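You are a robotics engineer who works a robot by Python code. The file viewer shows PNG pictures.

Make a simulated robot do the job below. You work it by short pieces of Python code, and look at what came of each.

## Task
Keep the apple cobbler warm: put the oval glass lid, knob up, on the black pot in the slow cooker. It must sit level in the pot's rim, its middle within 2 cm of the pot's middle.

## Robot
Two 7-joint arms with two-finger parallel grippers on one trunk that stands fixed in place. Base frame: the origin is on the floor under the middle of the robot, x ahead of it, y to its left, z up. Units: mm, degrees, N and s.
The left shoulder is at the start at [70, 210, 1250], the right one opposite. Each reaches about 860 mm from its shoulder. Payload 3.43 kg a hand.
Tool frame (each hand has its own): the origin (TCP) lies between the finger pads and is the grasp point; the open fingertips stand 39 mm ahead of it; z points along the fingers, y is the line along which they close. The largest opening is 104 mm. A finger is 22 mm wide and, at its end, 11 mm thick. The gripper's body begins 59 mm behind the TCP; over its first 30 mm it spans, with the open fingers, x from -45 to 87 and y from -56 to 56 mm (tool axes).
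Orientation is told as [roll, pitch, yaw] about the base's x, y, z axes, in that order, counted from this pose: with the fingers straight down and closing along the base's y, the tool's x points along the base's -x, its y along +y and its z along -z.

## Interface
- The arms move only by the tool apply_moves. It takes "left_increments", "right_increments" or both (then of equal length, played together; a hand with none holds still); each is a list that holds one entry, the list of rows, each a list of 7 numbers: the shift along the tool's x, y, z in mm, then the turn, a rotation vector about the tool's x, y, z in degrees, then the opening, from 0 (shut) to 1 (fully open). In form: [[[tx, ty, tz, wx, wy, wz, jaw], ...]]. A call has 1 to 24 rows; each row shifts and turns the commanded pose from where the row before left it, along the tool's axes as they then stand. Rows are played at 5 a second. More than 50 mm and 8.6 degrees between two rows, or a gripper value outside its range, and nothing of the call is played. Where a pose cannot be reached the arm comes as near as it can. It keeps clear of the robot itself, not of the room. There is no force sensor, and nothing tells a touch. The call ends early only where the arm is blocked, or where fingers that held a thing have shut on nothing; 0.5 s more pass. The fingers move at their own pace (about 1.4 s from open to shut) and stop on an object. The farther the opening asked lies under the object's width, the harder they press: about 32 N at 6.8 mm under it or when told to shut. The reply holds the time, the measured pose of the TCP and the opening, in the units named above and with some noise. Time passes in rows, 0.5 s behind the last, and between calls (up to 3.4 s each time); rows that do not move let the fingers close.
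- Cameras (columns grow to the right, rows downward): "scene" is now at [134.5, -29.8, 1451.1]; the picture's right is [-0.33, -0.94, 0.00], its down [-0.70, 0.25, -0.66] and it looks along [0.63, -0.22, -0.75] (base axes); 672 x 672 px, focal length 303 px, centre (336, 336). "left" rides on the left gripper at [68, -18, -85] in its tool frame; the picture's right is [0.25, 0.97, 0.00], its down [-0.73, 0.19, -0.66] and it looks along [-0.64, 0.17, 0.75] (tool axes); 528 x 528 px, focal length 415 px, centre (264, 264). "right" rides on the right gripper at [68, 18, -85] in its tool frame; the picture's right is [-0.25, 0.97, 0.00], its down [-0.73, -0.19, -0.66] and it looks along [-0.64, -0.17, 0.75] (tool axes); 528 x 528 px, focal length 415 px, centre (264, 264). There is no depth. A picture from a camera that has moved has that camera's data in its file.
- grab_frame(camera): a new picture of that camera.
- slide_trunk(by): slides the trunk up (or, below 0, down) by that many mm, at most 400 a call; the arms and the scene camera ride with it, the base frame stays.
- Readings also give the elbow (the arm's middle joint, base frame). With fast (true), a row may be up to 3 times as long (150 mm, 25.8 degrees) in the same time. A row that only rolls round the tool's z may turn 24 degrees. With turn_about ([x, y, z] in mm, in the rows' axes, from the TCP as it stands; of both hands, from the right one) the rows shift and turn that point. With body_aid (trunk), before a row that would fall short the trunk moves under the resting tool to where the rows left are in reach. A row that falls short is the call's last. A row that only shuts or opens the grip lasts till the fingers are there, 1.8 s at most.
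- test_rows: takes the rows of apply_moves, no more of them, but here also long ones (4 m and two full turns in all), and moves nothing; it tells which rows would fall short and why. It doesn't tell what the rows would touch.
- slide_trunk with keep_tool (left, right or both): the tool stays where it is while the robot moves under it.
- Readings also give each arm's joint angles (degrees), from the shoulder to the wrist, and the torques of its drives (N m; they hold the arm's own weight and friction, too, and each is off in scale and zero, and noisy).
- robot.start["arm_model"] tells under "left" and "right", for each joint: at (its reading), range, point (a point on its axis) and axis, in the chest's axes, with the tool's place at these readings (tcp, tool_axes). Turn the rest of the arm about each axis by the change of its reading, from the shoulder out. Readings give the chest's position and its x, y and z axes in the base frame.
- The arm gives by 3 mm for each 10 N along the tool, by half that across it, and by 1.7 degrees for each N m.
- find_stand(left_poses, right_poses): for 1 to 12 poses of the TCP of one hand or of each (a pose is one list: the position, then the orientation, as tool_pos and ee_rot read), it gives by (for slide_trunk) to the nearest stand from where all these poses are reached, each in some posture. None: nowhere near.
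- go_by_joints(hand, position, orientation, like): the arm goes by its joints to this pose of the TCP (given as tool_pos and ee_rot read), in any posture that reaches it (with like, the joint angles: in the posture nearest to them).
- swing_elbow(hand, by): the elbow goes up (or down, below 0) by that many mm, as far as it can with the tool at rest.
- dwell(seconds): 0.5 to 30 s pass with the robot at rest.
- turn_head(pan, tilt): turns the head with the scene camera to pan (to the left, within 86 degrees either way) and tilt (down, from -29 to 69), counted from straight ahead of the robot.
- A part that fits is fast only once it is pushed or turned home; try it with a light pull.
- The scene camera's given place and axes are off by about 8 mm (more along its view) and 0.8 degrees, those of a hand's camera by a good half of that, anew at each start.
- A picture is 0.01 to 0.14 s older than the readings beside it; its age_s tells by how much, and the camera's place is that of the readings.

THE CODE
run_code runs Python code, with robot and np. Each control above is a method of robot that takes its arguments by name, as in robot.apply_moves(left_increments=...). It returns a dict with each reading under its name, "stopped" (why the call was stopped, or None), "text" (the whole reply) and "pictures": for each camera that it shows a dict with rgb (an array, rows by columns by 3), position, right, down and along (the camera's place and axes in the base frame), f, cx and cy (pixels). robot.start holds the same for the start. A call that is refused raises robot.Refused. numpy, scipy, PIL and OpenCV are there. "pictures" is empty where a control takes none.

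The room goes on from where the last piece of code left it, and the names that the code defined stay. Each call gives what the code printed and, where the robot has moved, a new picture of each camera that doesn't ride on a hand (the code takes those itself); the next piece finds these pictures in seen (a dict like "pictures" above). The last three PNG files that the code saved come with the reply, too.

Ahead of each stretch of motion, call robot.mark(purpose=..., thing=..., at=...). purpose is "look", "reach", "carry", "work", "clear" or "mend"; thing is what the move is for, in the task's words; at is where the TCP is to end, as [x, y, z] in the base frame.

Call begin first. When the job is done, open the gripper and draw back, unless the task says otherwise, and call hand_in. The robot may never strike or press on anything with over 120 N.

Request:
begin()

```text
The code runs in /workdir/runs/start0.
time: 0.0
left_tool_pos: [364.9, 95.1, 1273.4]
left_ee_rot: [0.0, 0.2, 0.0]
left_finger_gap: 104.0
left_joint angles: [156.9, 20.6, -116.3, 117.8, -58.9, 54.6, -172.0]
left_joint torques: [14.43, -0.24, 4.71, -5.97, 0.07, -0.01, 0.04]
left_elbow: [217.4, 309.7, 1558.9]
right_tool_pos: [379.7, -298.0, 1262.3]
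right_ee_rot: [0.1, 0.0, 0.0]
right_finger_gap: 104.2
right_joint angles: [-10.9, 143.3, 33.9, 117.3, -70.3, 51.0, 148.9]
right_joint torques: [10.76, 7.12, 3.93, -5.28, -0.02, 0.04, 0.02]
right_elbow: [149.0, -406.1, 1535.2]
trunk travel left (down, up): [-745.0, 195.0]
chest position: [3.0, -1.4, 1248.8]
chest axes: [[1.0, 0.0, -0.0027], [0.0, 1.0, 0.0008], [0.0027, -0.0008, 1.0]]
head pan, tilt: [-19.5, 48.2]
at 0 s; pictures: scene
```

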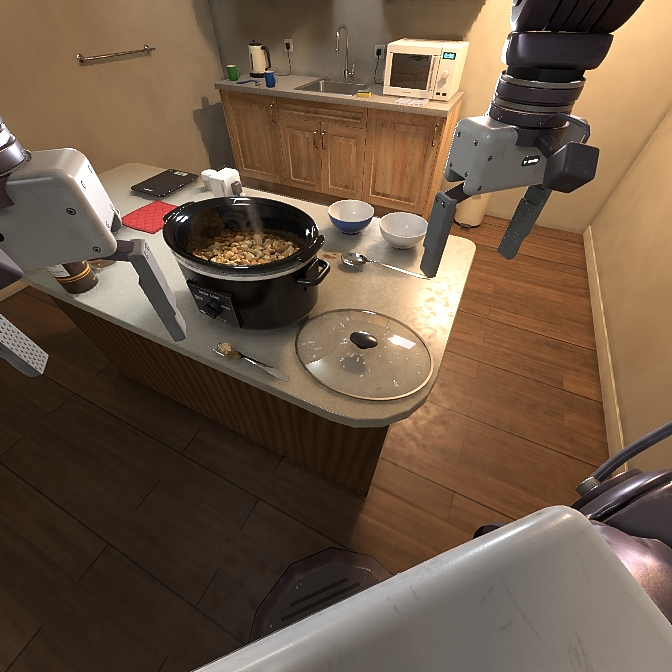

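```python
from PIL import Image
import cv2, json
print(robot.start.keys())
P0={}
for c in ['scene','left','right']:
    r=robot.grab_frame(camera=c)
    p=r['pictures'][c]; P0[c]=p
    print(c,{k:v for k,v in p.items() if k!='rgb'})
    Image.fromarray(p['rgb']).save(f'p0_{c}.png')
im=Image.fromarray(P0['scene']['rgb']).crop((140,170,460,430)).resize((1280,1040),Image.LANCZOS); im.save('crop.png')
print(robot.start['arm_model'])
```

```text
dict_keys(['stopped', 'text', 'time', 'left_tool_pos', 'left_ee_rot', 'left_finger_gap', 'left_joint angles', 'left_joint torques', 'left_elbow', 'right_tool_pos', 'right_ee_rot', 'right_finger_gap', 'right_joint angles', 'right_joint torques', 'right_elbow', 'trunk travel left (down, up)', 'chest position', 'chest axes', 'head pan, tilt', 'pictures', 'arm_model'])
scene {'position': array([ 134.5,  -29.8, 1451.1]), 'right': array([-3.346e-01, -9.424e-01,  2.000e-04]), 'down': array([-0.7043,  0.25  , -0.6644]), 'along': array([ 0.6261, -0.2224, -0.7473]), 'f': 302.7, 'cx': 336.0, 'cy': 336.0, 'age_s': 0.033}
left {'position': array([ 297.9,   76.3, 1358.1]), 'right': array([-0.2519,  0.9678,  0.0015]), 'down': array([0.7297, 0.1889, 0.6572]), 'along': array([ 0.6357,  0.1667, -0.7537]), 'f': 415.1, 'cx': 264.0, 'cy': 264.0, 'age_s': 0.016}
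right {'position': array([ 311.1, -281.3, 1347.4]), 'right': array([2.531e-01, 9.675e-01, 6.000e-04]), 'down': array([ 0.7303, -0.1915,  0.6557]), 'along': array([ 0.6345, -0.1655, -0.7549]), 'f': 415.1, 'cx': 264.0, 'cy': 264.0, 'age_s': 0.02}
{'left': {'at': [156.93, 20.58, -116.27, 117.81, -58.89, 54.61, -171.98], 'range': [[-66.0, 170.0], [-23.0, 147.0], [-147.0, 147.0], [2.0, 144.0], [-84.0, 84.0], [-115.0, 115.0], [-172.0, 172.0]], 'point': [[66.7, 139.8, 0.3], [66.7, 210.5, 0.3], [105.5, 248.0, 92.1], [212.2, 310.2, 310.0], [296.2, 105.4, 268.4], [357.5, 96.7, 224.9], [357.8, 96.7, 169.9]], 'axis': [[0.0, -1.0, 0.0008], [-0.9211, 0.0003, 0.3894], [-0.3645, -0.3522, -0.862], [0.7654, 0.4139, -0.4928], [-0.5699, 0.0801, -0.8178], [0.1394, 0.9902, -0.0002], [-0.0044, 0.0008, 1.0]], 'slides': [False, False, False, False, False, False, False], 'tcp': [358.4, 96.6, 25.4], 'tool_axes': [[-1.0, -0.0001, -0.0044], [-0.0001, 1.0, -0.0008], [0.0044, -0.0008, -1.0]]}, 'right': {'at': [-10.87, 143.27, 33.85, 117.33, -70.32, 50.98, 148.89], 'range': [[-66.0, 170.0], [-23.0, 147.0], [-147.0, 147.0], [2.0, 144.0], [-84.0, 84.0], [-115.0, 115.0], [-172.0, 172.0]], 'point': [[66.7, -137.9, 0.5], [66.7, -208.5, 0.6], [82.6, -272.2, 84.5], [146.2, -407.2, 285.6], [321.2, -267.3, 262.7], [371.8, -297.7, 215.3], [372.1, -297.7, 160.3]], 'axis': [[0.0, -1.0, 0.0008], [-0.9825, 0.0001, 0.186], [0.1491, -0.5974, 0.7879], [-0.455, 0.666, 0.5911], [0.5355, -0.3257, 0.7792], [0.5167, 0.8561, 0.0028], [0.0046, 0.0005, -1.0]], 'slides': [False, False, False, False, False, False, False], 'tcp': [372.7, -297.6, 15.8], 'tool_axes': [[-1.0, 0.0001, -0.0046], [0.0001, 1.0, 0.0005], [0.0046, 0.0005, -1.0]]}}
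at 0 s; pictures: p0_left.png, p0_right.png, crop.png
```

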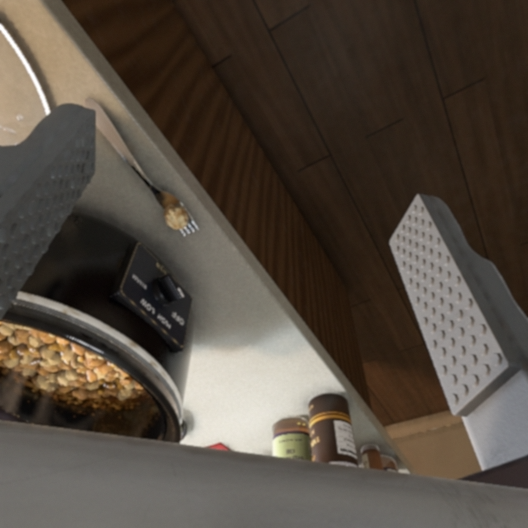

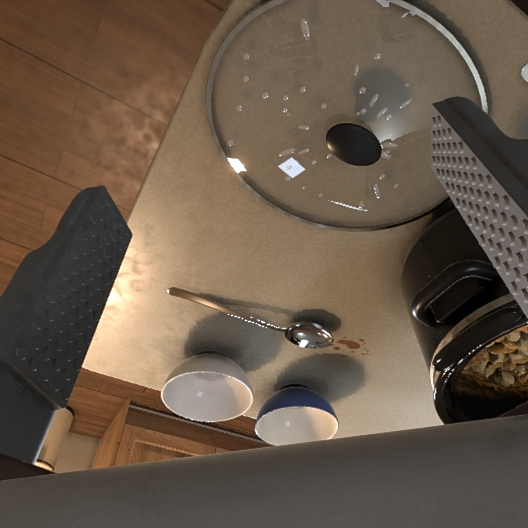

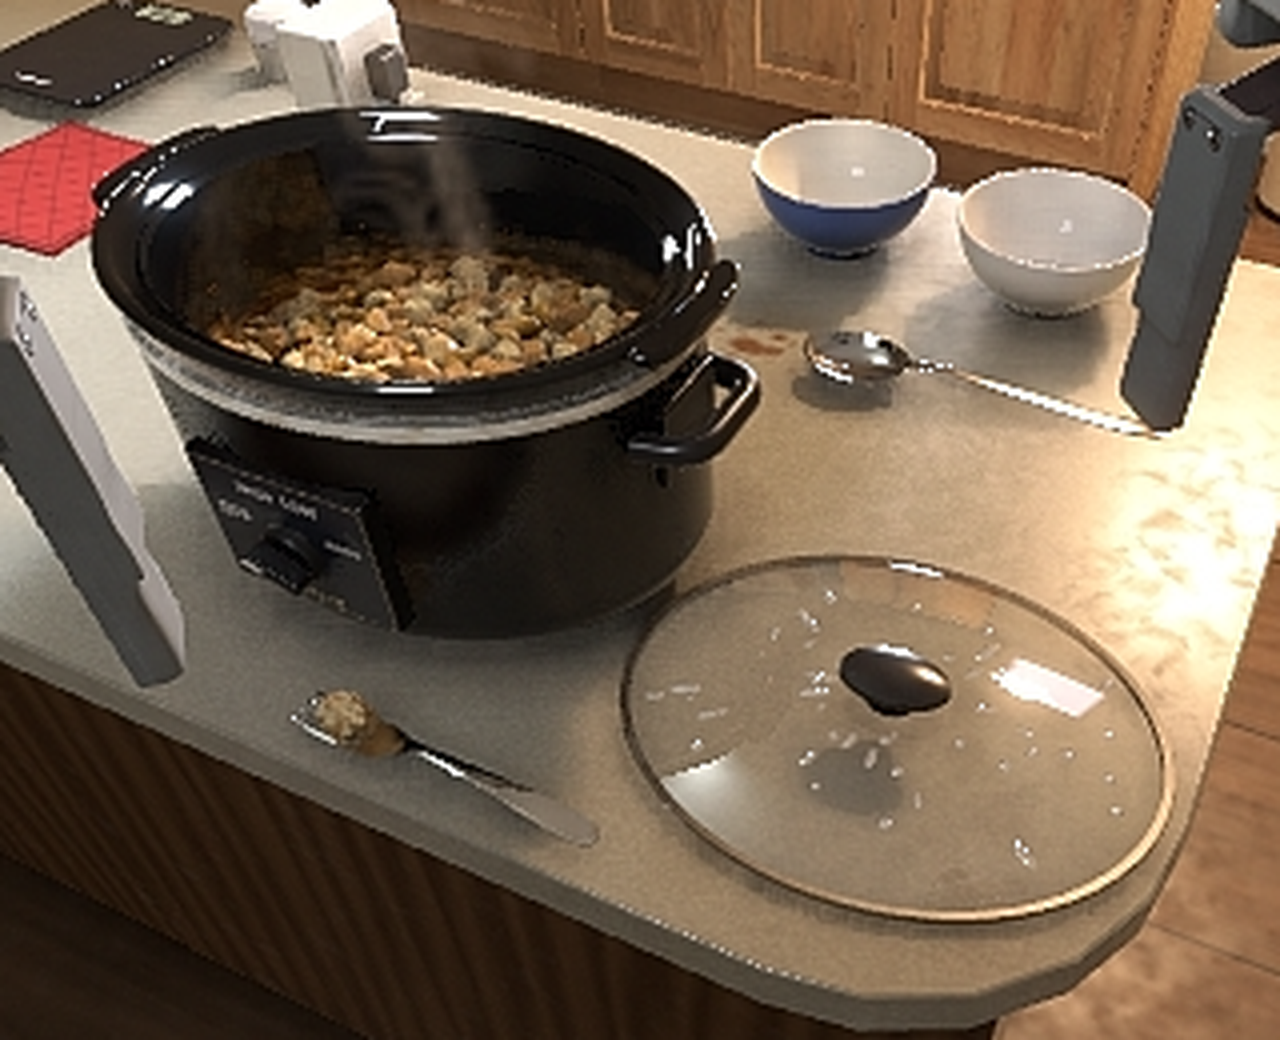

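```python
def ray(p,u,v):
    d=p['along']+p['right']*(u-p['cx'])/p['f']+p['down']*(v-p['cy'])/p['f']
    return np.array(p['position'],float),d/np.linalg.norm(d)
def proj(p,X):
    X=np.asarray(X,float)-p['position']
    z=X@p['along']
    return np.stack([p['cx']+p['f']*(X@p['right'])/z,p['cy']+p['f']*(X@p['down'])/z],-1)
def tri(obs):
    A=np.zeros((3,3));b=np.zeros(3)
    for p,u,v in obs:
        o,d=ray(p,u,v);M=np.eye(3)-np.outer(d,d);A+=M;b+=M@o
    X=np.linalg.solve(A,b)
    return X.round(1),[(proj(p,X)-[u,v]).round(1) for p,u,v in obs]
def onz(p,u,v,z):
    o,d=ray(p,u,v);return o+d*(z-o[2])/d[2]
S,L,R=P0['scene'],P0['left'],P0['right']
print('knob',tri([(S,140+895/4,170+677/4),(R,354,145)]))
print('spoon end',tri([(S,140+1165/4,170+432/4),(R,168,291)]))
print('spoon bowl',tri([(S,140+857/4,170+357/4),(R,309,335)]))
print('stain',tri([(S,140+757/4,170+346/4),(R,349,344)]))
print('fork end',tri([(S,140+594/4,170+838/4),(L,89,100)]))
print('fork food',tri([(S,140+341/4,170+712/4),(L,176,217)]))
from PIL import ImageDraw
def crop(p,box,s,name,pts=None,grid=20,gam=1.0):
    a=p['rgb'].astype(float)/255
    a=(a**gam*255).astype(np.uint8)
    im=Image.fromarray(a).crop(box).resize(((box[2]-box[0])*s,(box[3]-box[1])*s),Image.BICUBIC)
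    d=ImageDraw.Draw(im)
    if grid:
        for x in range((box[0]//grid+1)*grid,box[2],grid):
            d.line([((x-box[0])*s,0),((x-box[0])*s,8)],fill=(255,255,0)); d.text(((x-box[0])*s+2,8),str(x),fill=(255,255,0))
        for y in range((box[1]//grid+1)*grid,box[3],grid):
            d.line([(0,(y-box[1])*s),(8,(y-box[1])*s)],fill=(255,255,0)); d.text((10,(y-box[1])*s),str(y),fill=(255,255,0))
    if pts:
        for arr,col in pts:
            for u,v in np.atleast_2d(arr):
                x=(u-box[0])*s;y=(v-box[1])*s
                d.ellipse([x-1.5,y-1.5,x+1.5,y+1.5],fill=col)
    im.save(name)
crop(S,(150,180,340,340),6,'a.png',grid=10,gam=0.6)
crop(S,(285,295,445,415),7,'b.png',grid=10)
crop(R,(190,0,510,250),4,'c.png',grid=10)
```

```text
knob (array([ 521.7, -236.3,  945.6]), [array([1.8, 2. ]), array([3.4, 4.7])])
spoon end (array([ 707.2, -531.2,  902.7]), [array([1.3, 1.5]), array([2.3, 3.1])])
spoon bowl (array([ 845.1, -343. ,  919.2]), [array([0.8, 2. ]), array([1.4, 3.7])])
stain (array([ 905.1, -283.4,  904.1]), [array([0.7, 2. ]), array([1.3, 3.7])])
fork end (array([484.1, -53.3, 941.3]), [array([ 0. , -0.2]), array([ 0.2, -0.2])])
fork food (array([571.3,  49.8, 983.3]), [array([ 0.1, -0.5]), array([ 0.6, -0.6])])
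at 0 s; pictures: a.png, b.png, c.png
```

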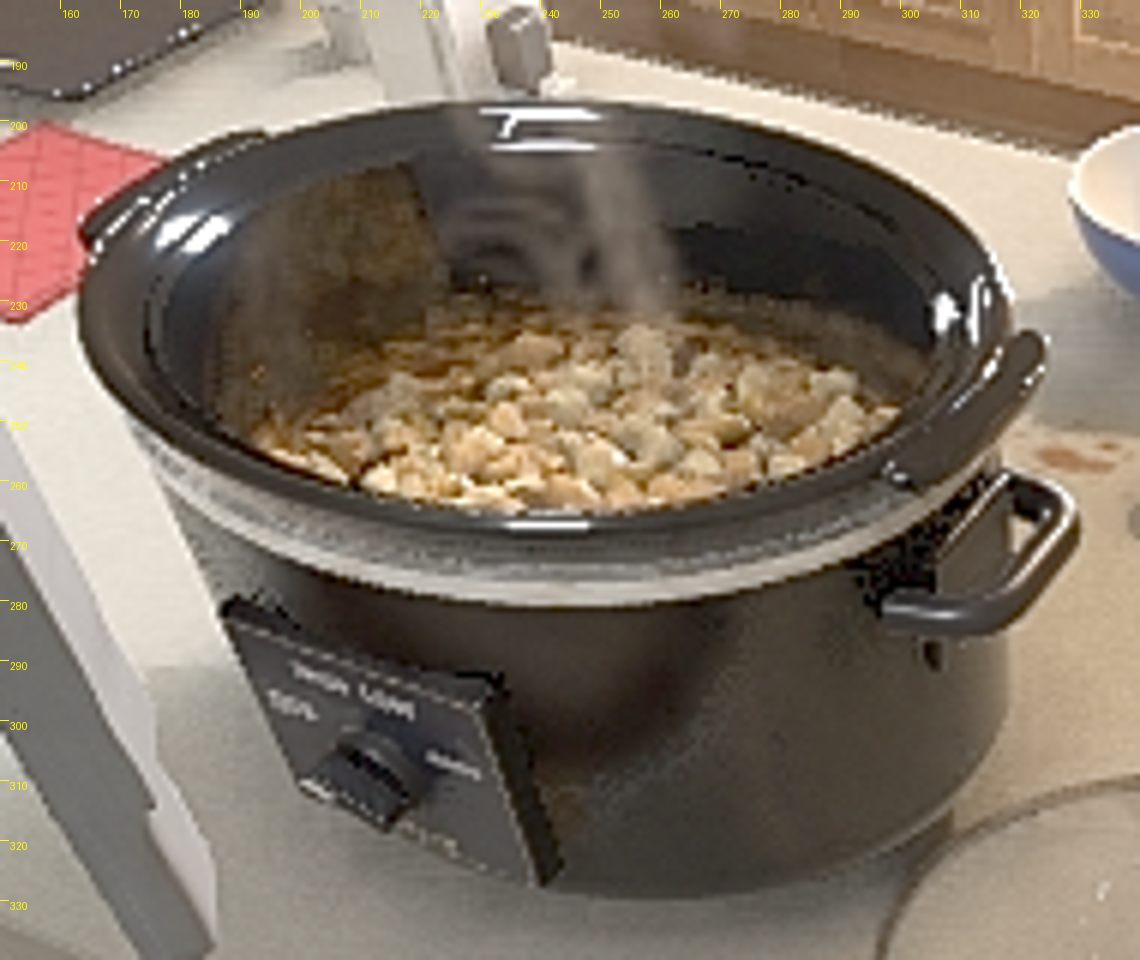

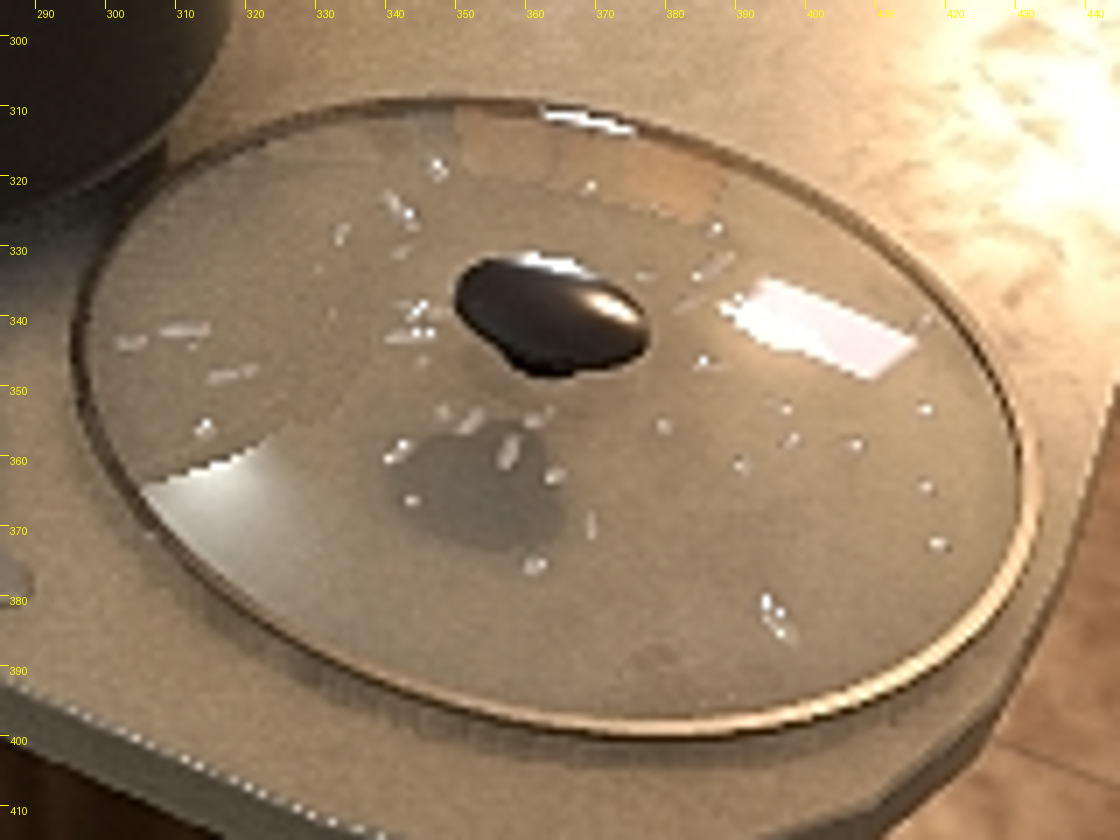

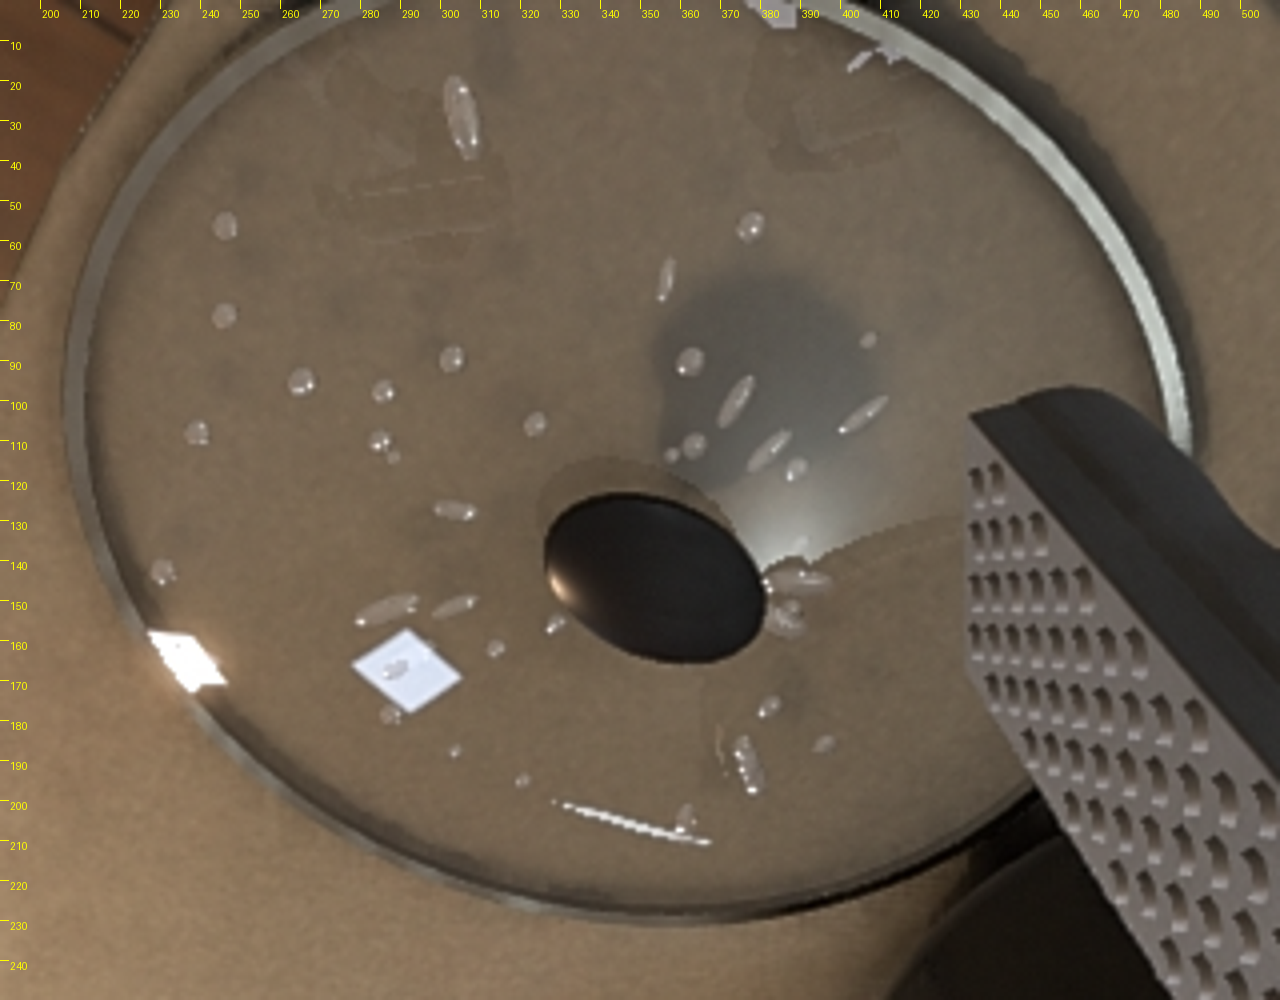

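```python
def avg(c,n=6):
    ps=[robot.grab_frame(camera=c)['pictures'][c] for i in range(n)]
    p=dict(ps[0]); p['rgb']=np.mean([q['rgb'] for q in ps],0).round().astype(np.uint8)
    for k in ['position','right','down','along']:
        p[k]=np.mean([q[k] for q in ps],0)
    return p
S,L,R=avg('scene'),avg('left'),avg('right')
for p in (S,L,R): print({k:v for k,v in p.items() if k!='rgb'})
crop(L,(0,190,240,460),4,'a.png',grid=10,gam=0.6)
crop(R,(380,200,528,440),5,'b.png',grid=10,gam=0.55)
crop(S,(400,150,580,300),6,'c.png',grid=10,gam=0.8)
```

```text
{'position': array([ 134.5,  -29.8, 1451.1]), 'right': array([-3.346e-01, -9.424e-01,  2.000e-04]), 'down': array([-0.7043,  0.25  , -0.6644]), 'along': array([ 0.6261, -0.2224, -0.7473]), 'f': 302.7, 'cx': 336.0, 'cy': 336.0, 'age_s': 0.033}
{'position': array([ 297.9,   76.3, 1358.1]), 'right': array([-0.2519,  0.9678,  0.0015]), 'down': array([0.7297, 0.1889, 0.6572]), 'along': array([ 0.6357,  0.1667, -0.7537]), 'f': 415.1, 'cx': 264.0, 'cy': 264.0, 'age_s': 0.016}
{'position': array([ 311.1, -281.3, 1347.4]), 'right': array([2.531e-01, 9.675e-01, 6.000e-04]), 'down': array([ 0.7303, -0.1915,  0.6557]), 'along': array([ 0.6345, -0.1655, -0.7549]), 'f': 415.1, 'cx': 264.0, 'cy': 264.0, 'age_s': 0.02}
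at 0 s; pictures: a.png, b.png, c.png
```

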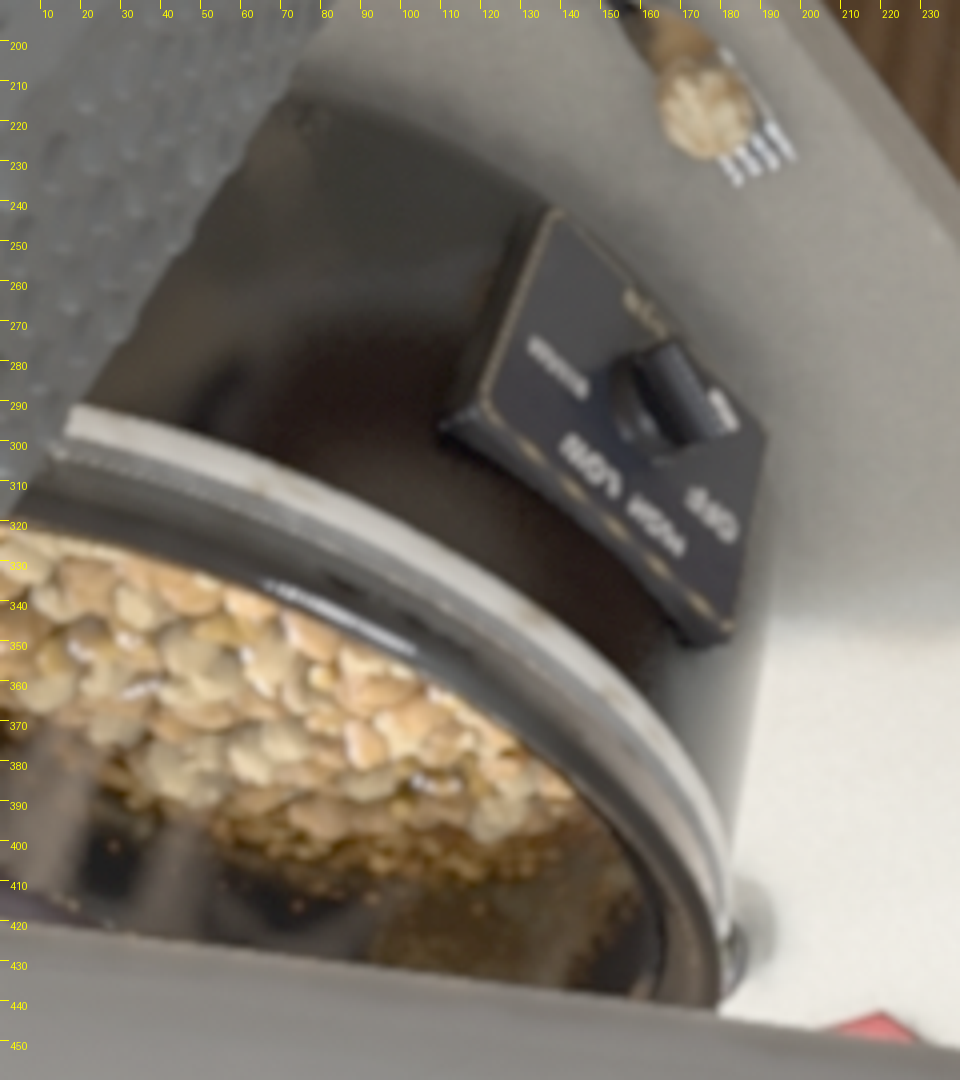

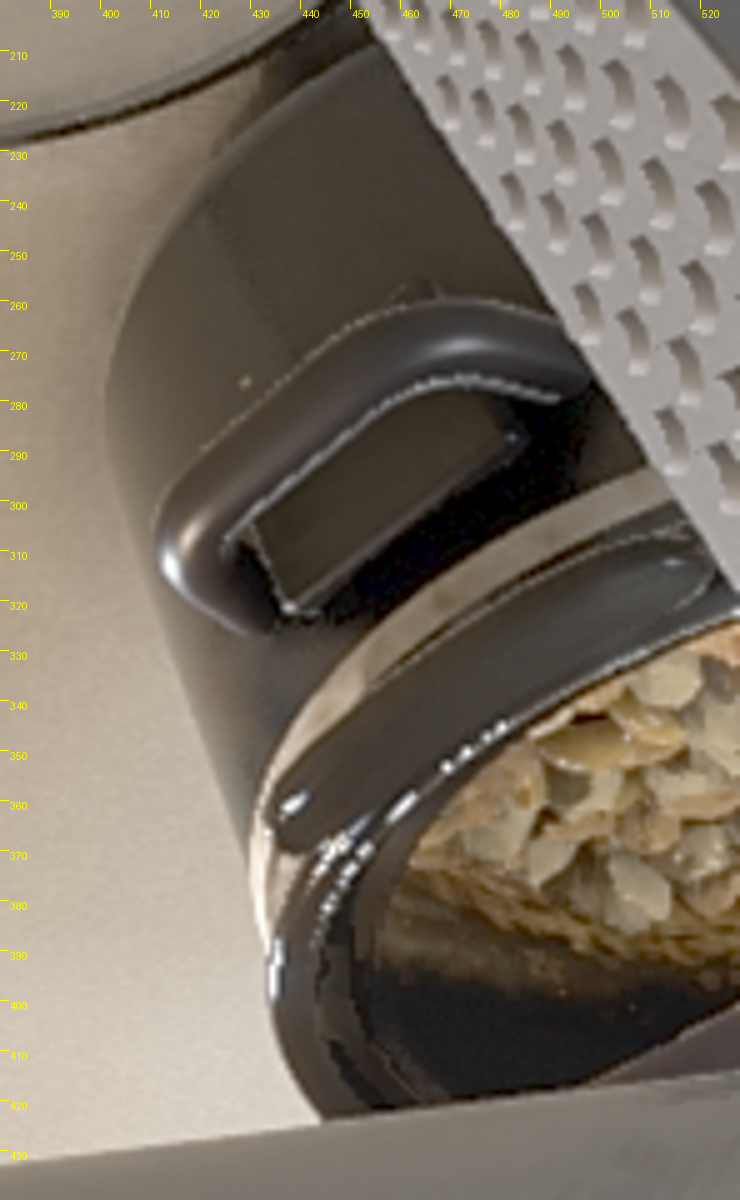

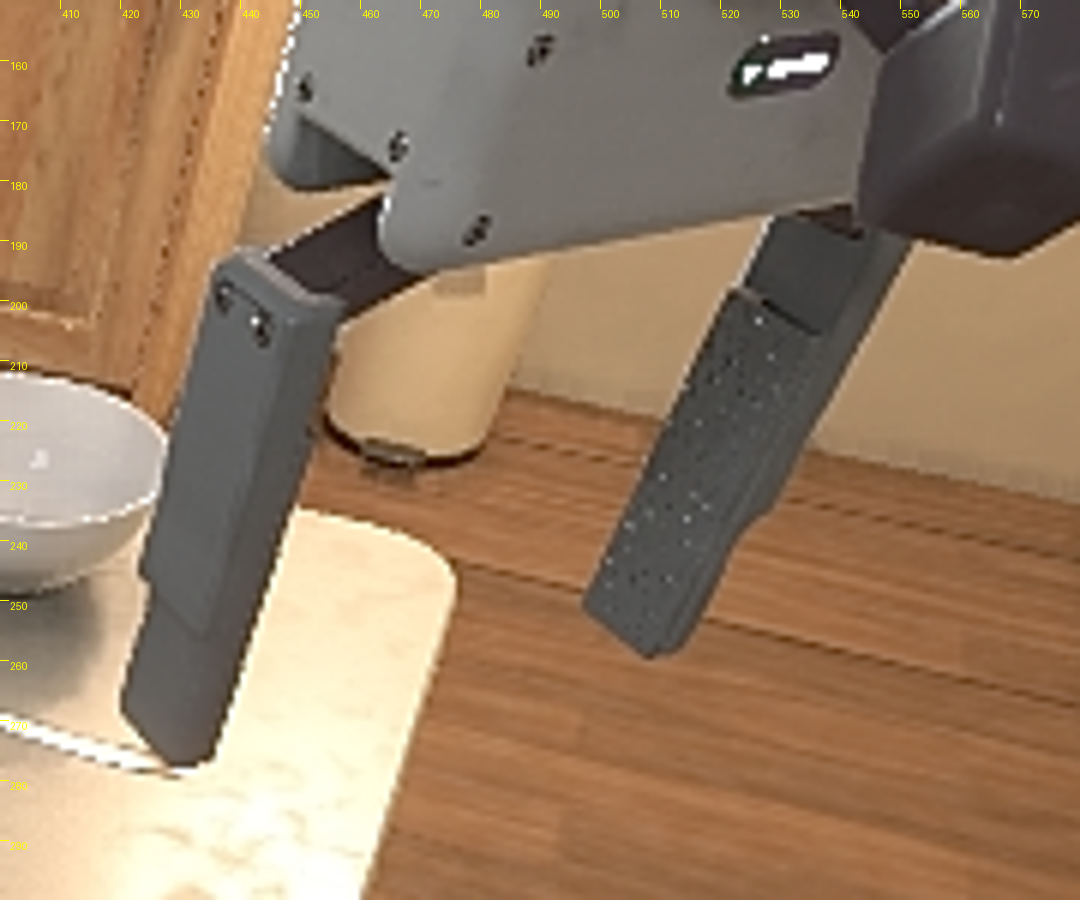

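```python
from scipy.spatial.transform import Rotation as Rot
R0=np.diag([-1.,1,-1])
def toolR(rpy): return Rot.from_euler('xyz',rpy,degrees=True).as_matrix()@R0
def tipcorners(pos,rpy,gap):
    Rm=toolR(rpy)
    pts=[[x,s*y,39] for s in (1,-1) for y in (gap/2,gap/2+11) for x in (11,-11)]
    return np.array(pos)+np.array(pts)@Rm.T
st=robot.start
tr=tipcorners(st['right_tool_pos'],st['right_ee_rot'],104); tl=tipcorners(st['left_tool_pos'],st['left_ee_rot'],104)
print(proj(S,tr).round(1),proj(S,tl).round(1),proj(R,tr).round(1),proj(L,tl).round(1))
crop(S,(0,220,240,400),5,'a.png',grid=10,gam=0.7,pts=[(proj(S,tl),(255,0,0))])
crop(R,(0,0,528,528),2,'b.png',grid=20,gam=0.7,pts=[(proj(R,tr),(255,0,0))])
crop(L,(0,0,528,528),2,'c.png',grid=20,gam=0.7,pts=[(proj(L,tl),(255,0,0))])
```

```text
[[439.9 279.8]
 [430.3 269.5]
 [432.  281.7]
 [422.5 271.3]
 [510.1 263. ]
 [498.6 253.9]
 [517.1 261.4]
 [505.4 252.3]] [[ 56.3 375.3]
 [ 62.3 356.2]
 [ 41.4 378.9]
 [ 48.2 359.5]
 [184.  344.3]
 [183.6 328.2]
 [196.3 341.3]
 [195.3 325.4]] [[426.7 110.3]
 [427.  174.1]
 [465.2 100.9]
 [461.6 166.5]
 [111.9 187.2]
 [140.4 236.9]
 [ 83.1 194.2]
 [113.8 242.7]] [[424.3 183.8]
 [394.8 234.1]
 [453.3 190.9]
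 [421.6 240. ]
 [107.7 106.4]
 [106.9 170.9]
 [ 68.9  96.9]
 [ 72.1 163.3]]
at 0 s; pictures: a.png, b.png, c.png
```

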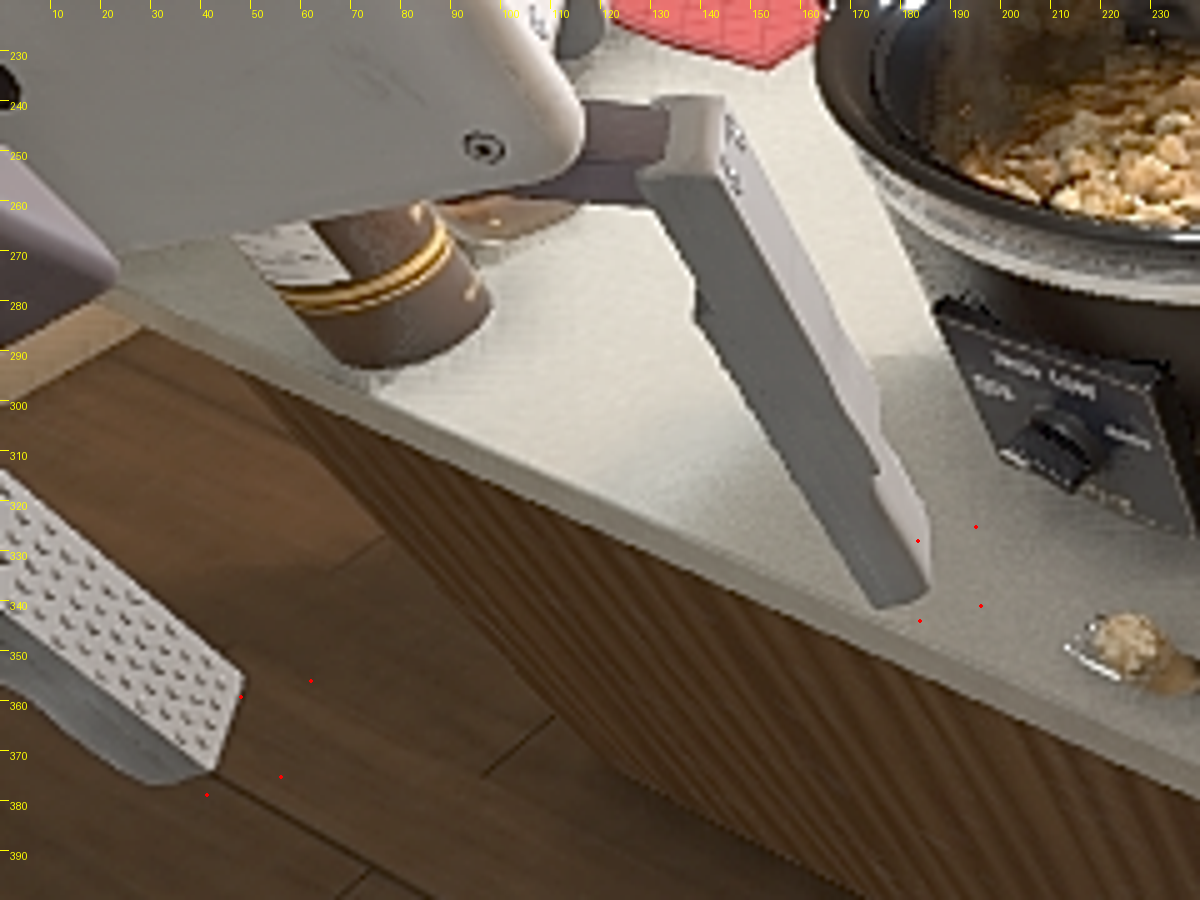

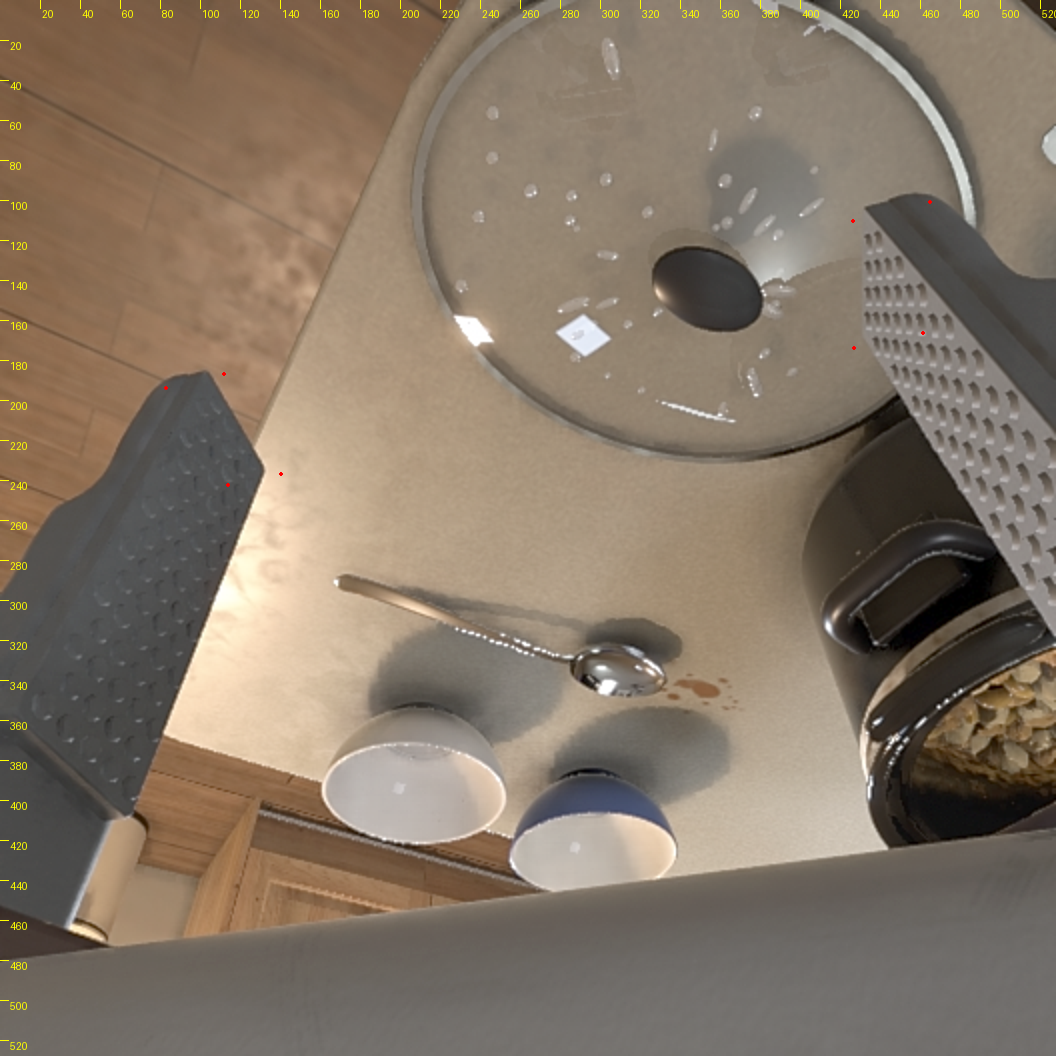

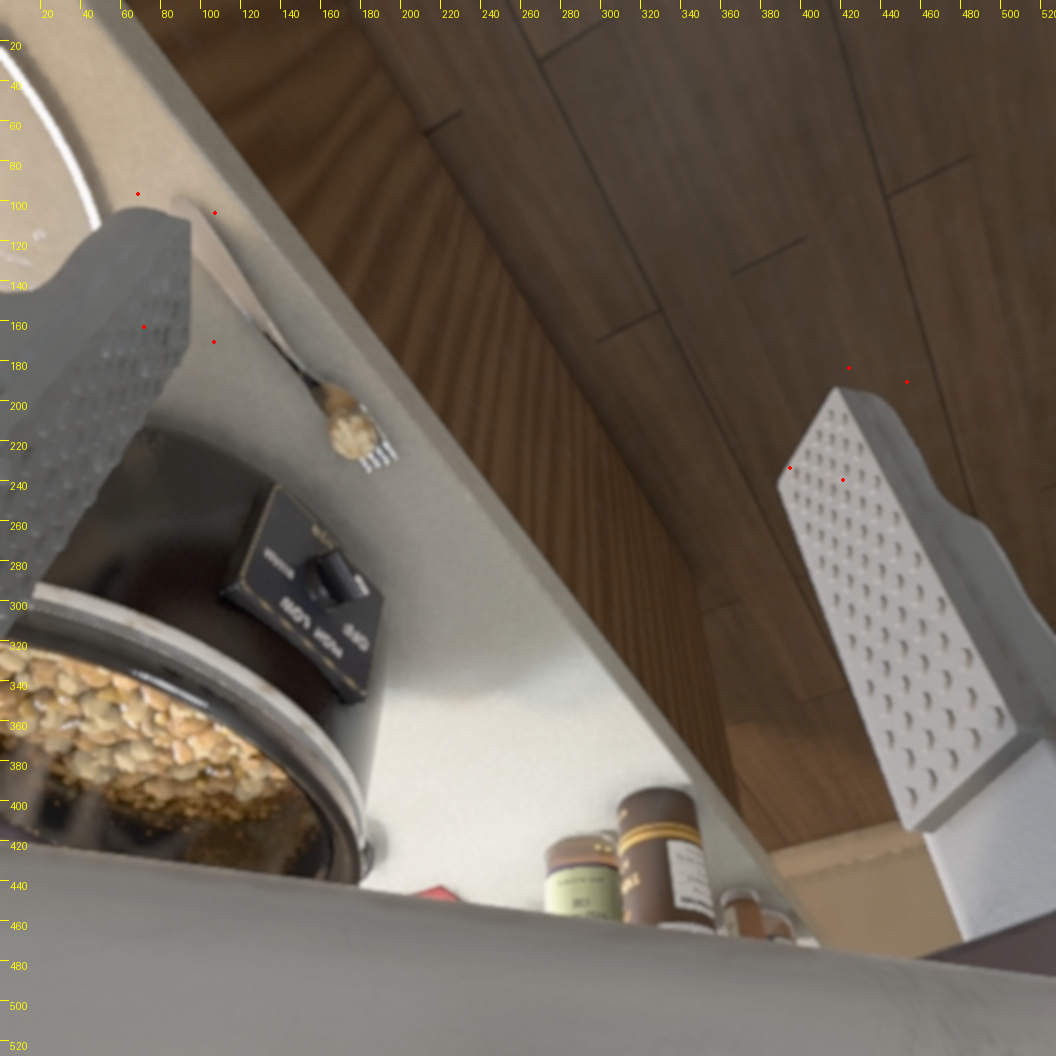

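```python
from scipy.optimize import least_squares
def C(box,s,pts): return np.array(pts,float)/s+np.array(box,float)
def corr(p,e):
    M=np.stack([p['right'],p['down'],p['along']],1)
    U,_,Vt=np.linalg.svd(M);M=U@Vt
    M2=M@Rot.from_rotvec(np.radians(e[3:6])).as_matrix()
    q=dict(p);q['position']=p['position']+M@e[:3];q['right'],q['down'],q['along']=M2.T
    return q
views={'S':(S,'s'),'L':(L,'l'),'R':(R,'r')}
lp=(st['left_tool_pos'],st['left_ee_rot']);rp=(st['right_tool_pos'],st['right_ee_rot'])
def pose_from_cam(p,hand):
    sg=1 if hand=='left' else -1
    Mt=np.array([[0.25*sg,0.97,0],[-0.73,0.19*sg,-0.66],[-0.64,0.17*sg,0.75]]).T
    return None
tips=[('S',lp,1,1,(43,374)),('S',lp,-1,1,(48.8,355.5)),('S',lp,1,-1,(175,341.7)),
('S',rp,1,-1,(508,259.8)),('S',rp,-1,-1,(497,250.8)),('S',rp,1,1,(435.3,277)),
('R',rp,1,1,(432,103.5)),('R',rp,-1,1,(431.7,168)),('R',rp,1,-1,(103.5,185.5)),('R',rp,-1,-1,(132,234.5)),
('L',lp,1,1,(417.5,193)),('L',lp,-1,1,(388,242)),('L',lp,1,-1,(96,110)),('L',lp,-1,-1,(95,173))]
pts=[ # (obs, constraint)
({'S':(239.7,327.5),'L':(138.8,242.5)},None),({'S':(230,298),'L':(121,290.5)},None),({'S':(187.5,282.8),'L':(183.2,347.5)},None),
({'S':(225.5,307.5),'L':(139.5,282)},None),({'S':(198.7,297.7),'L':(178,318.5)},None),({'S':(153,234),'L':(220.3,443)},'table'),
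({'S':(225.4,349),'L':(176.5,218)},None),({'S':(329.2,256.7),'R':(351.5,345)},'table'),({'S':(433,278.3),'R':(168,291)},None)]
ds=C((285,295),7,[(937,543),(926,486),(925,409),(856,445),(793,439),(786,409),(741,465),(663,426),(535,566),(591,524),(554,475),(508,452),(411,499),(397,452),(776,616),(590,186),(716,229)])
dr=C((190,0),4,[(225,226),(224,316),(197,433),(301,382),(383,391),(380,441),(452,359),(535,424),(751,226),(666,280),(690,361),(736,401),(868,340),(863,414),(462,117),(522,780),(390,716)])
for a,b in zip(ds,dr): pts.append(({'S':a,'R':b},None))
curves=[('lid','S',0,C((285,295),7,[(77,345),(93,270),(135,203),(205,152),(300,118),(400,103),(500,105),(600,120),(700,146),(800,190),(895,252),(972,332),(1020,420),(1030,490),(1015,565),(972,625),(895,680),(800,716),(680,729),(560,722),(440,699),(325,657),(225,595),(148,515),(95,428)])),
('lid','R',0,C((190,0),4,[(75,400),(85,300),(125,200),(180,122),(250,60),(320,15),(880,28),(960,80),(1040,152),(1110,245),(1160,345),(1180,430),(1000,818),(900,872),(800,905),(680,917),(560,908),(440,875),(330,820),(230,735),(130,600),(90,500)])),
('lid','L',0,C((0,0),2,[(0,50),(30,88),(60,137),(85,190),(97,225)])),
('pot','S',1,C((150,180),6,[(78,310),(85,355),(110,395),(160,437),(230,480),(320,512),(420,532),(540,540),(660,532),(760,513),(850,485),(1012,300),(995,250),(950,203),(880,160),(800,130),(700,108),(600,100),(500,99),(400,106),(300,126)])),
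('pot','S',-1,C((150,180),6,[(300,475),(400,500),(500,510),(600,511),(700,500),(800,473)])),
('pot','L',-1,C((0,190),4,[(0,527),(100,540),(200,568),(300,610),(400,660),(500,725)])),
('pot','L',1,C((0,190),4,[(720,980),(712,900),(680,835),(620,760),(540,692)])),
('pot','R',1,C((380,200),5,[(268,1000),(280,1060),(315,1115)])),
('band','S',0,C((150,180),6,[(165,490),(220,530),(300,567),(400,592),(500,603),(600,605),(700,598),(800,577),(880,547),(950,500)])),
('band','L',0,C((0,190),4,[(75,403),(200,432),(300,470),(400,520),(500,585),(600,665),(660,735),(710,820)])),
('band','R',0,C((380,200),5,[(650,467),(550,502),(450,560),(370,630),(300,715),(262,790)]))]
TT=np.linspace(0,2*np.pi,361)
def ell(cx,cy,z,a,b,th,t=TT):
    c,s=np.cos(np.radians(th)),np.sin(np.radians(th))
    x=a*np.cos(t);y=b*np.sin(t)
    return np.stack([cx+c*x-s*y,cy+s*x+c*y,z+0*t],1)
def sdist(p,E,uv,r=0):
    q=proj(p,E);dep=(E-p['position'])@p['along']
    A=q[:-1];B=q[1:];D=B-A
    t=np.clip(((uv[:,None]-A)*D).sum(-1)/(D*D).sum(-1),0,1)
    F=A+t[...,None]*D;dd=np.linalg.norm(uv[:,None]-F,axis=-1)
    dd[:,(dep[:-1]<10)|(dep[1:]<10)]=1e9
    i=dd.argmin(1);k=np.arange(len(uv))
    w=uv-F[k,i];cr=D[i,0]*w[:,1]-D[i,1]*w[:,0]
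    return np.sign(cr)*dd[k,i]-r*p['f']/dep[i]*np.sqrt(1+((uv-p['cx'])**2).sum(1)/p['f']**2/2)
names=['lid','pot','band']
def unpack(x):
    d={'s':x[0:6],'l':x[6:12],'r':x[12:18],'lid':x[18:24],'pot':x[24:30],'rt':x[33],'zt':x[34],'g':x[35],'tz':x[36]}
    d['band']=np.array([x[24],x[25],x[30],x[31],x[32],x[29]]);d['P']=x[37:].reshape(-1,3)
    return d
def res(x,verbose=False):
    d=unpack(x);V={k:corr(p,d[c]) for k,(p,c) in views.items()};o=[]
    o+=[d['s']/[5,5,9,.5,.5,.5],d['l']/[3,3,5,.3,.3,.3],d['r']/[3,3,5,.3,.3,.3],[(d['g']-52)/1,(d['tz']-39)/1,(d['rt']-5)/2]]
    for v,(pos,rpy),sx,sy,uv in tips:
        X=np.array(pos)+toolR(rpy)@[11*sx,d['g']*sy,d['tz']]
        e=proj(V[v],X)-uv;o.append(e/(1.2 if v[0]=='S' else 3))
        if verbose:print('tip',v,e.round(1))
    for (ob,c),X in zip(pts,d['P']):
        es=[proj(V[v],X)-uv for v,uv in ob.items()];o+=[e/0.7 for e in es]
        if c=='table':o.append([(X[2]-d['zt'])/2])
        if c=='floor':o.append([(X[2])/2])
        if verbose:print('pt',X.round(1),np.round(es,1).ravel())
    for n,v,sg,uv in curves:
        e=sdist(V[v],ell(*d[n]),uv,sg*d['rt']);o.append(e/0.7)
        if verbose:print(n,v,sg,e.round(1))
    o.append([(d['lid'][2]-d['zt']-6)/4])
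    return np.concatenate(o)
x0=np.r_[np.zeros(18),520,-235,920,140,115,90,700,0,1100,160,130,90,1080,160,130,5,915,52,39,np.concatenate([tri([(views[v][0],*uv) for v,uv in ob.items()])[0] for ob,c in pts])]
sol=least_squares(res,x0,loss='soft_l1',f_scale=2);d=unpack(sol.x);res(sol.x,True)
sd=unpack(np.sqrt(np.diag(np.linalg.inv(sol.jac.T@sol.jac))))
for k in d:
    if k!='P':print(k,np.round(d[k],2),np.round(sd[k],2))
```

```text
tip S [-1.   0.1]
tip S [-0.1 -0.9]
tip S [0.6 0.1]
tip S [-0.4 -0.2]
tip S [-0.9 -0.5]
tip S [-0.  -0.2]
tip R [-1.3 -1.6]
tip R [-0.7  0. ]
tip R [-0.5 -0.3]
tip R [1.3 1.5]
tip L [-0.9 -1.3]
tip L [-0.7 -1.2]
tip L [ 0.3 -0.9]
tip L [0.6 0.2]
pt [651.2  11.3 940.7] [ 0.  -0.2  0.1 -0.1]
pt [ 652.5   11.  1026.9] [-0.   0.5 -0.1  0.2]
pt [ 738.8   92.7 1024.2] [ 0.   0.1 -0.   0. ]
pt [ 660.3   26.2 1000.2] [ 0.  -0.3  0.1 -0.2]
pt [714.7  78.9 998.2] [ 0.  -0.4  0.1 -0.2]
pt [1213.9  228.6  909.1] [-0.4 -0.5 -0.2 -0.4]
pt [612.3  51.5 924.9] [ 0.1 -0.2  0.1 -0.1]
pt [ 891.7 -282.6  910. ] [-1.  -0.3 -0.5 -0.3]
pt [ 688.1 -523.6  915.8] [-0.5 -0.7 -0.2 -0.3]
pt [ 416.7 -323.8  917.4] [0.2 0.2 0.1 0.1]
pt [ 435.5 -329.7  919.9] [0. 0. 0. 0.]
pt [ 461.1 -344.4  920.3] [0.2 0.2 0.1 0.1]
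pt [ 454.6 -315.3  923.2] [0. 0. 0. 0.]
pt [ 460.6 -295.9  927.4] [0. 0. 0. 0.]
pt [ 472.6 -299.5  926.7] [-0.1 -0.1 -0.1 -0.1]
pt [ 458.5 -277.9  924.5] [0.1 0.1 0.1 0.1]
pt [ 478.8 -260.9  926.5] [0.1 0.1 0.  0.1]
pt [ 447.1 -204.1  923.7] [-0.2 -0.2 -0.1 -0.1]
pt [ 453.2 -225.   926.1] [0. 0. 0. 0.]
pt [ 473.4 -221.6  926.4] [-0. -0. -0. -0.]
pt [ 486.  -211.6  926.8] [-0.1 -0.1 -0.  -0. ]
pt [ 480.9 -178.4  923.8] [0.1 0.1 0.1 0.1]
pt [ 498.8 -180.5  924.1] [0.1 0.1 0.  0. ]
pt [ 408.  -265.   920.7] [0.3 0.2 0.1 0.1]
pt [ 581.3 -281.9  925.4] [0.2 0.2 0.1 0.1]
pt [ 551.7 -314.8  923. ] [-0.1 -0.1 -0.  -0. ]
lid S 0 [-0.  -0.1  0.4  0.4  0.2  0.1 -0.  -0.1  0.3  0.3  0.3  0.1  0.1 -0.1
  0.  -0.2 -0.3  0.  -0.2 -0.2  0.4  0.9  0.8 -0.1 -0.1]
lid R 0 [ 0.2  0.5  0.1  0.1 -0.3  0.1  0.3 -0.2 -0.6 -0.7  0.3  0.7 -0.2 -0.6
 -0.1 -0.2  0.2  0.4  0.5 -0.7 -0.7 -0.3]
lid L 0 [-0.2  0.6  0.3 -0.2 -0.5]
pot S 1 [ 0.4  0.  -0.6 -1.4 -0.9 -0.7 -0.5 -0.5 -0.6 -0.7 -0.5 -0.1  0.3  0.
  0.  -0.  -0.1 -0.5 -0.3  0.2  0.6]
pot S -1 [-0.3  0.1  0.1  0.3  0.4 -0.1]
pot L -1 [-1.7  0.7  1.2  0.4 -0.2 -1.2]
pot L 1 [-0.1  0.   0.4  1.3  1.5]
pot R 1 [ 0.4  0.4 -0.6]
band S 0 [ 2.1  1.5  1.2  0.6  0.1 -0.   0.2  0.3  0.4  0.1]
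band L 0 [-0.7  0.7  0.7  0.2 -0.8 -1.  -1.5 -0.3]
band R 0 [-1.5  0.6  0.8 -0.1 -0.5 -0.1]
s [ 4.85 -0.    4.59 -0.44  0.24  0.02] [1.8  1.42 1.08 0.19 0.2  0.13]
l [ 1.98 -0.9  -0.63  0.26  0.53 -0.71] [0.83 0.98 1.57 0.22 0.21 0.16]
r [ 0.77  0.59  3.31 -0.05 -0.02  0.42] [0.83 0.98 1.46 0.23 0.23 0.21]
lid [ 519.6  -237.96  912.22  156.62  122.2    46.9 ] [2.35 1.41 3.29 0.93 0.86 0.49]
pot [ 779.31  -48.74 1106.56  169.84  136.92   45.19] [4.38 1.2  2.69 1.75 1.15 1.35]
rt 4.81 0.28
zt 909.22 5.26
g 52.88 0.45
tz 38.87 0.94
band [ 779.31  -48.74 1074.52  170.24  134.73   45.19] [4.38 1.2  3.24 2.09 1.75 1.35]
at 0 s; pictures: none, as the robot has not moved
```

```python
V={k:corr(p,d[c]) for k,(p,c) in views.items()}
kS=C((285,295),7,[(455,297),(465,272),(495,256),(540,251),(590,265),(630,292),(650,330),(643,355),(615,370),(480,333)])
kR=C((190,0),4,[(544,560),(552,525),(580,501),(625,492),(680,502),(730,532),(760,572),(767,605),(752,640),(715,661),(670,663),(620,650),(575,620),(552,590)])
def ellres(p,uv,c,ax,th):
    M=Rot.from_euler('z',th,degrees=True).as_matrix()
    o=[]
    for u,v in uv:
        O,D=ray(p,u,v);O=(O-c)@M/ax;D=D@M/ax;D/=np.linalg.norm(D)
        o.append(np.linalg.norm(np.cross(O,D))-1)
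    return np.array(o)*25
f=lambda k:np.r_[ellres(V['S'],kS,k[:3],k[3:6],k[6]),ellres(V['R'],kR,k[:3],k[3:6],k[6])]
ks=least_squares(f,[520,-238,950,30,20,10,47]);print(ks.x.round(1),ks.fun.round(1))
crop(S,(150,180,445,415),4,'a.png',grid=10,gam=0.6,pts=[(proj(V['S'],ell(*d['pot'])[::4]),(255,0,0)),(proj(V['S'],ell(*d['lid'])[::4]),(0,255,0)),(proj(V['S'],ell(779.3,-48.7,1098,156.6,122.2,45.2)[::4]),(0,255,255))])
crop(S,(155,190,330,285),8,'b.png',grid=10,gam=0.45)
```

```text
[ 518.  -238.9  947.    31.3   19.7   13.8   47.7] [ 0.4 -0.1 -0.4  0.5  0.1 -0.5 -0.4  0.5  0.5 -0.7 -0.  -0.1 -0.2 -0.3
 -0.   0.1  0.1  0.3  0.1 -0.  -0.3  0.   0.2  0.3]
at 0 s; pictures: a.png, b.png
```

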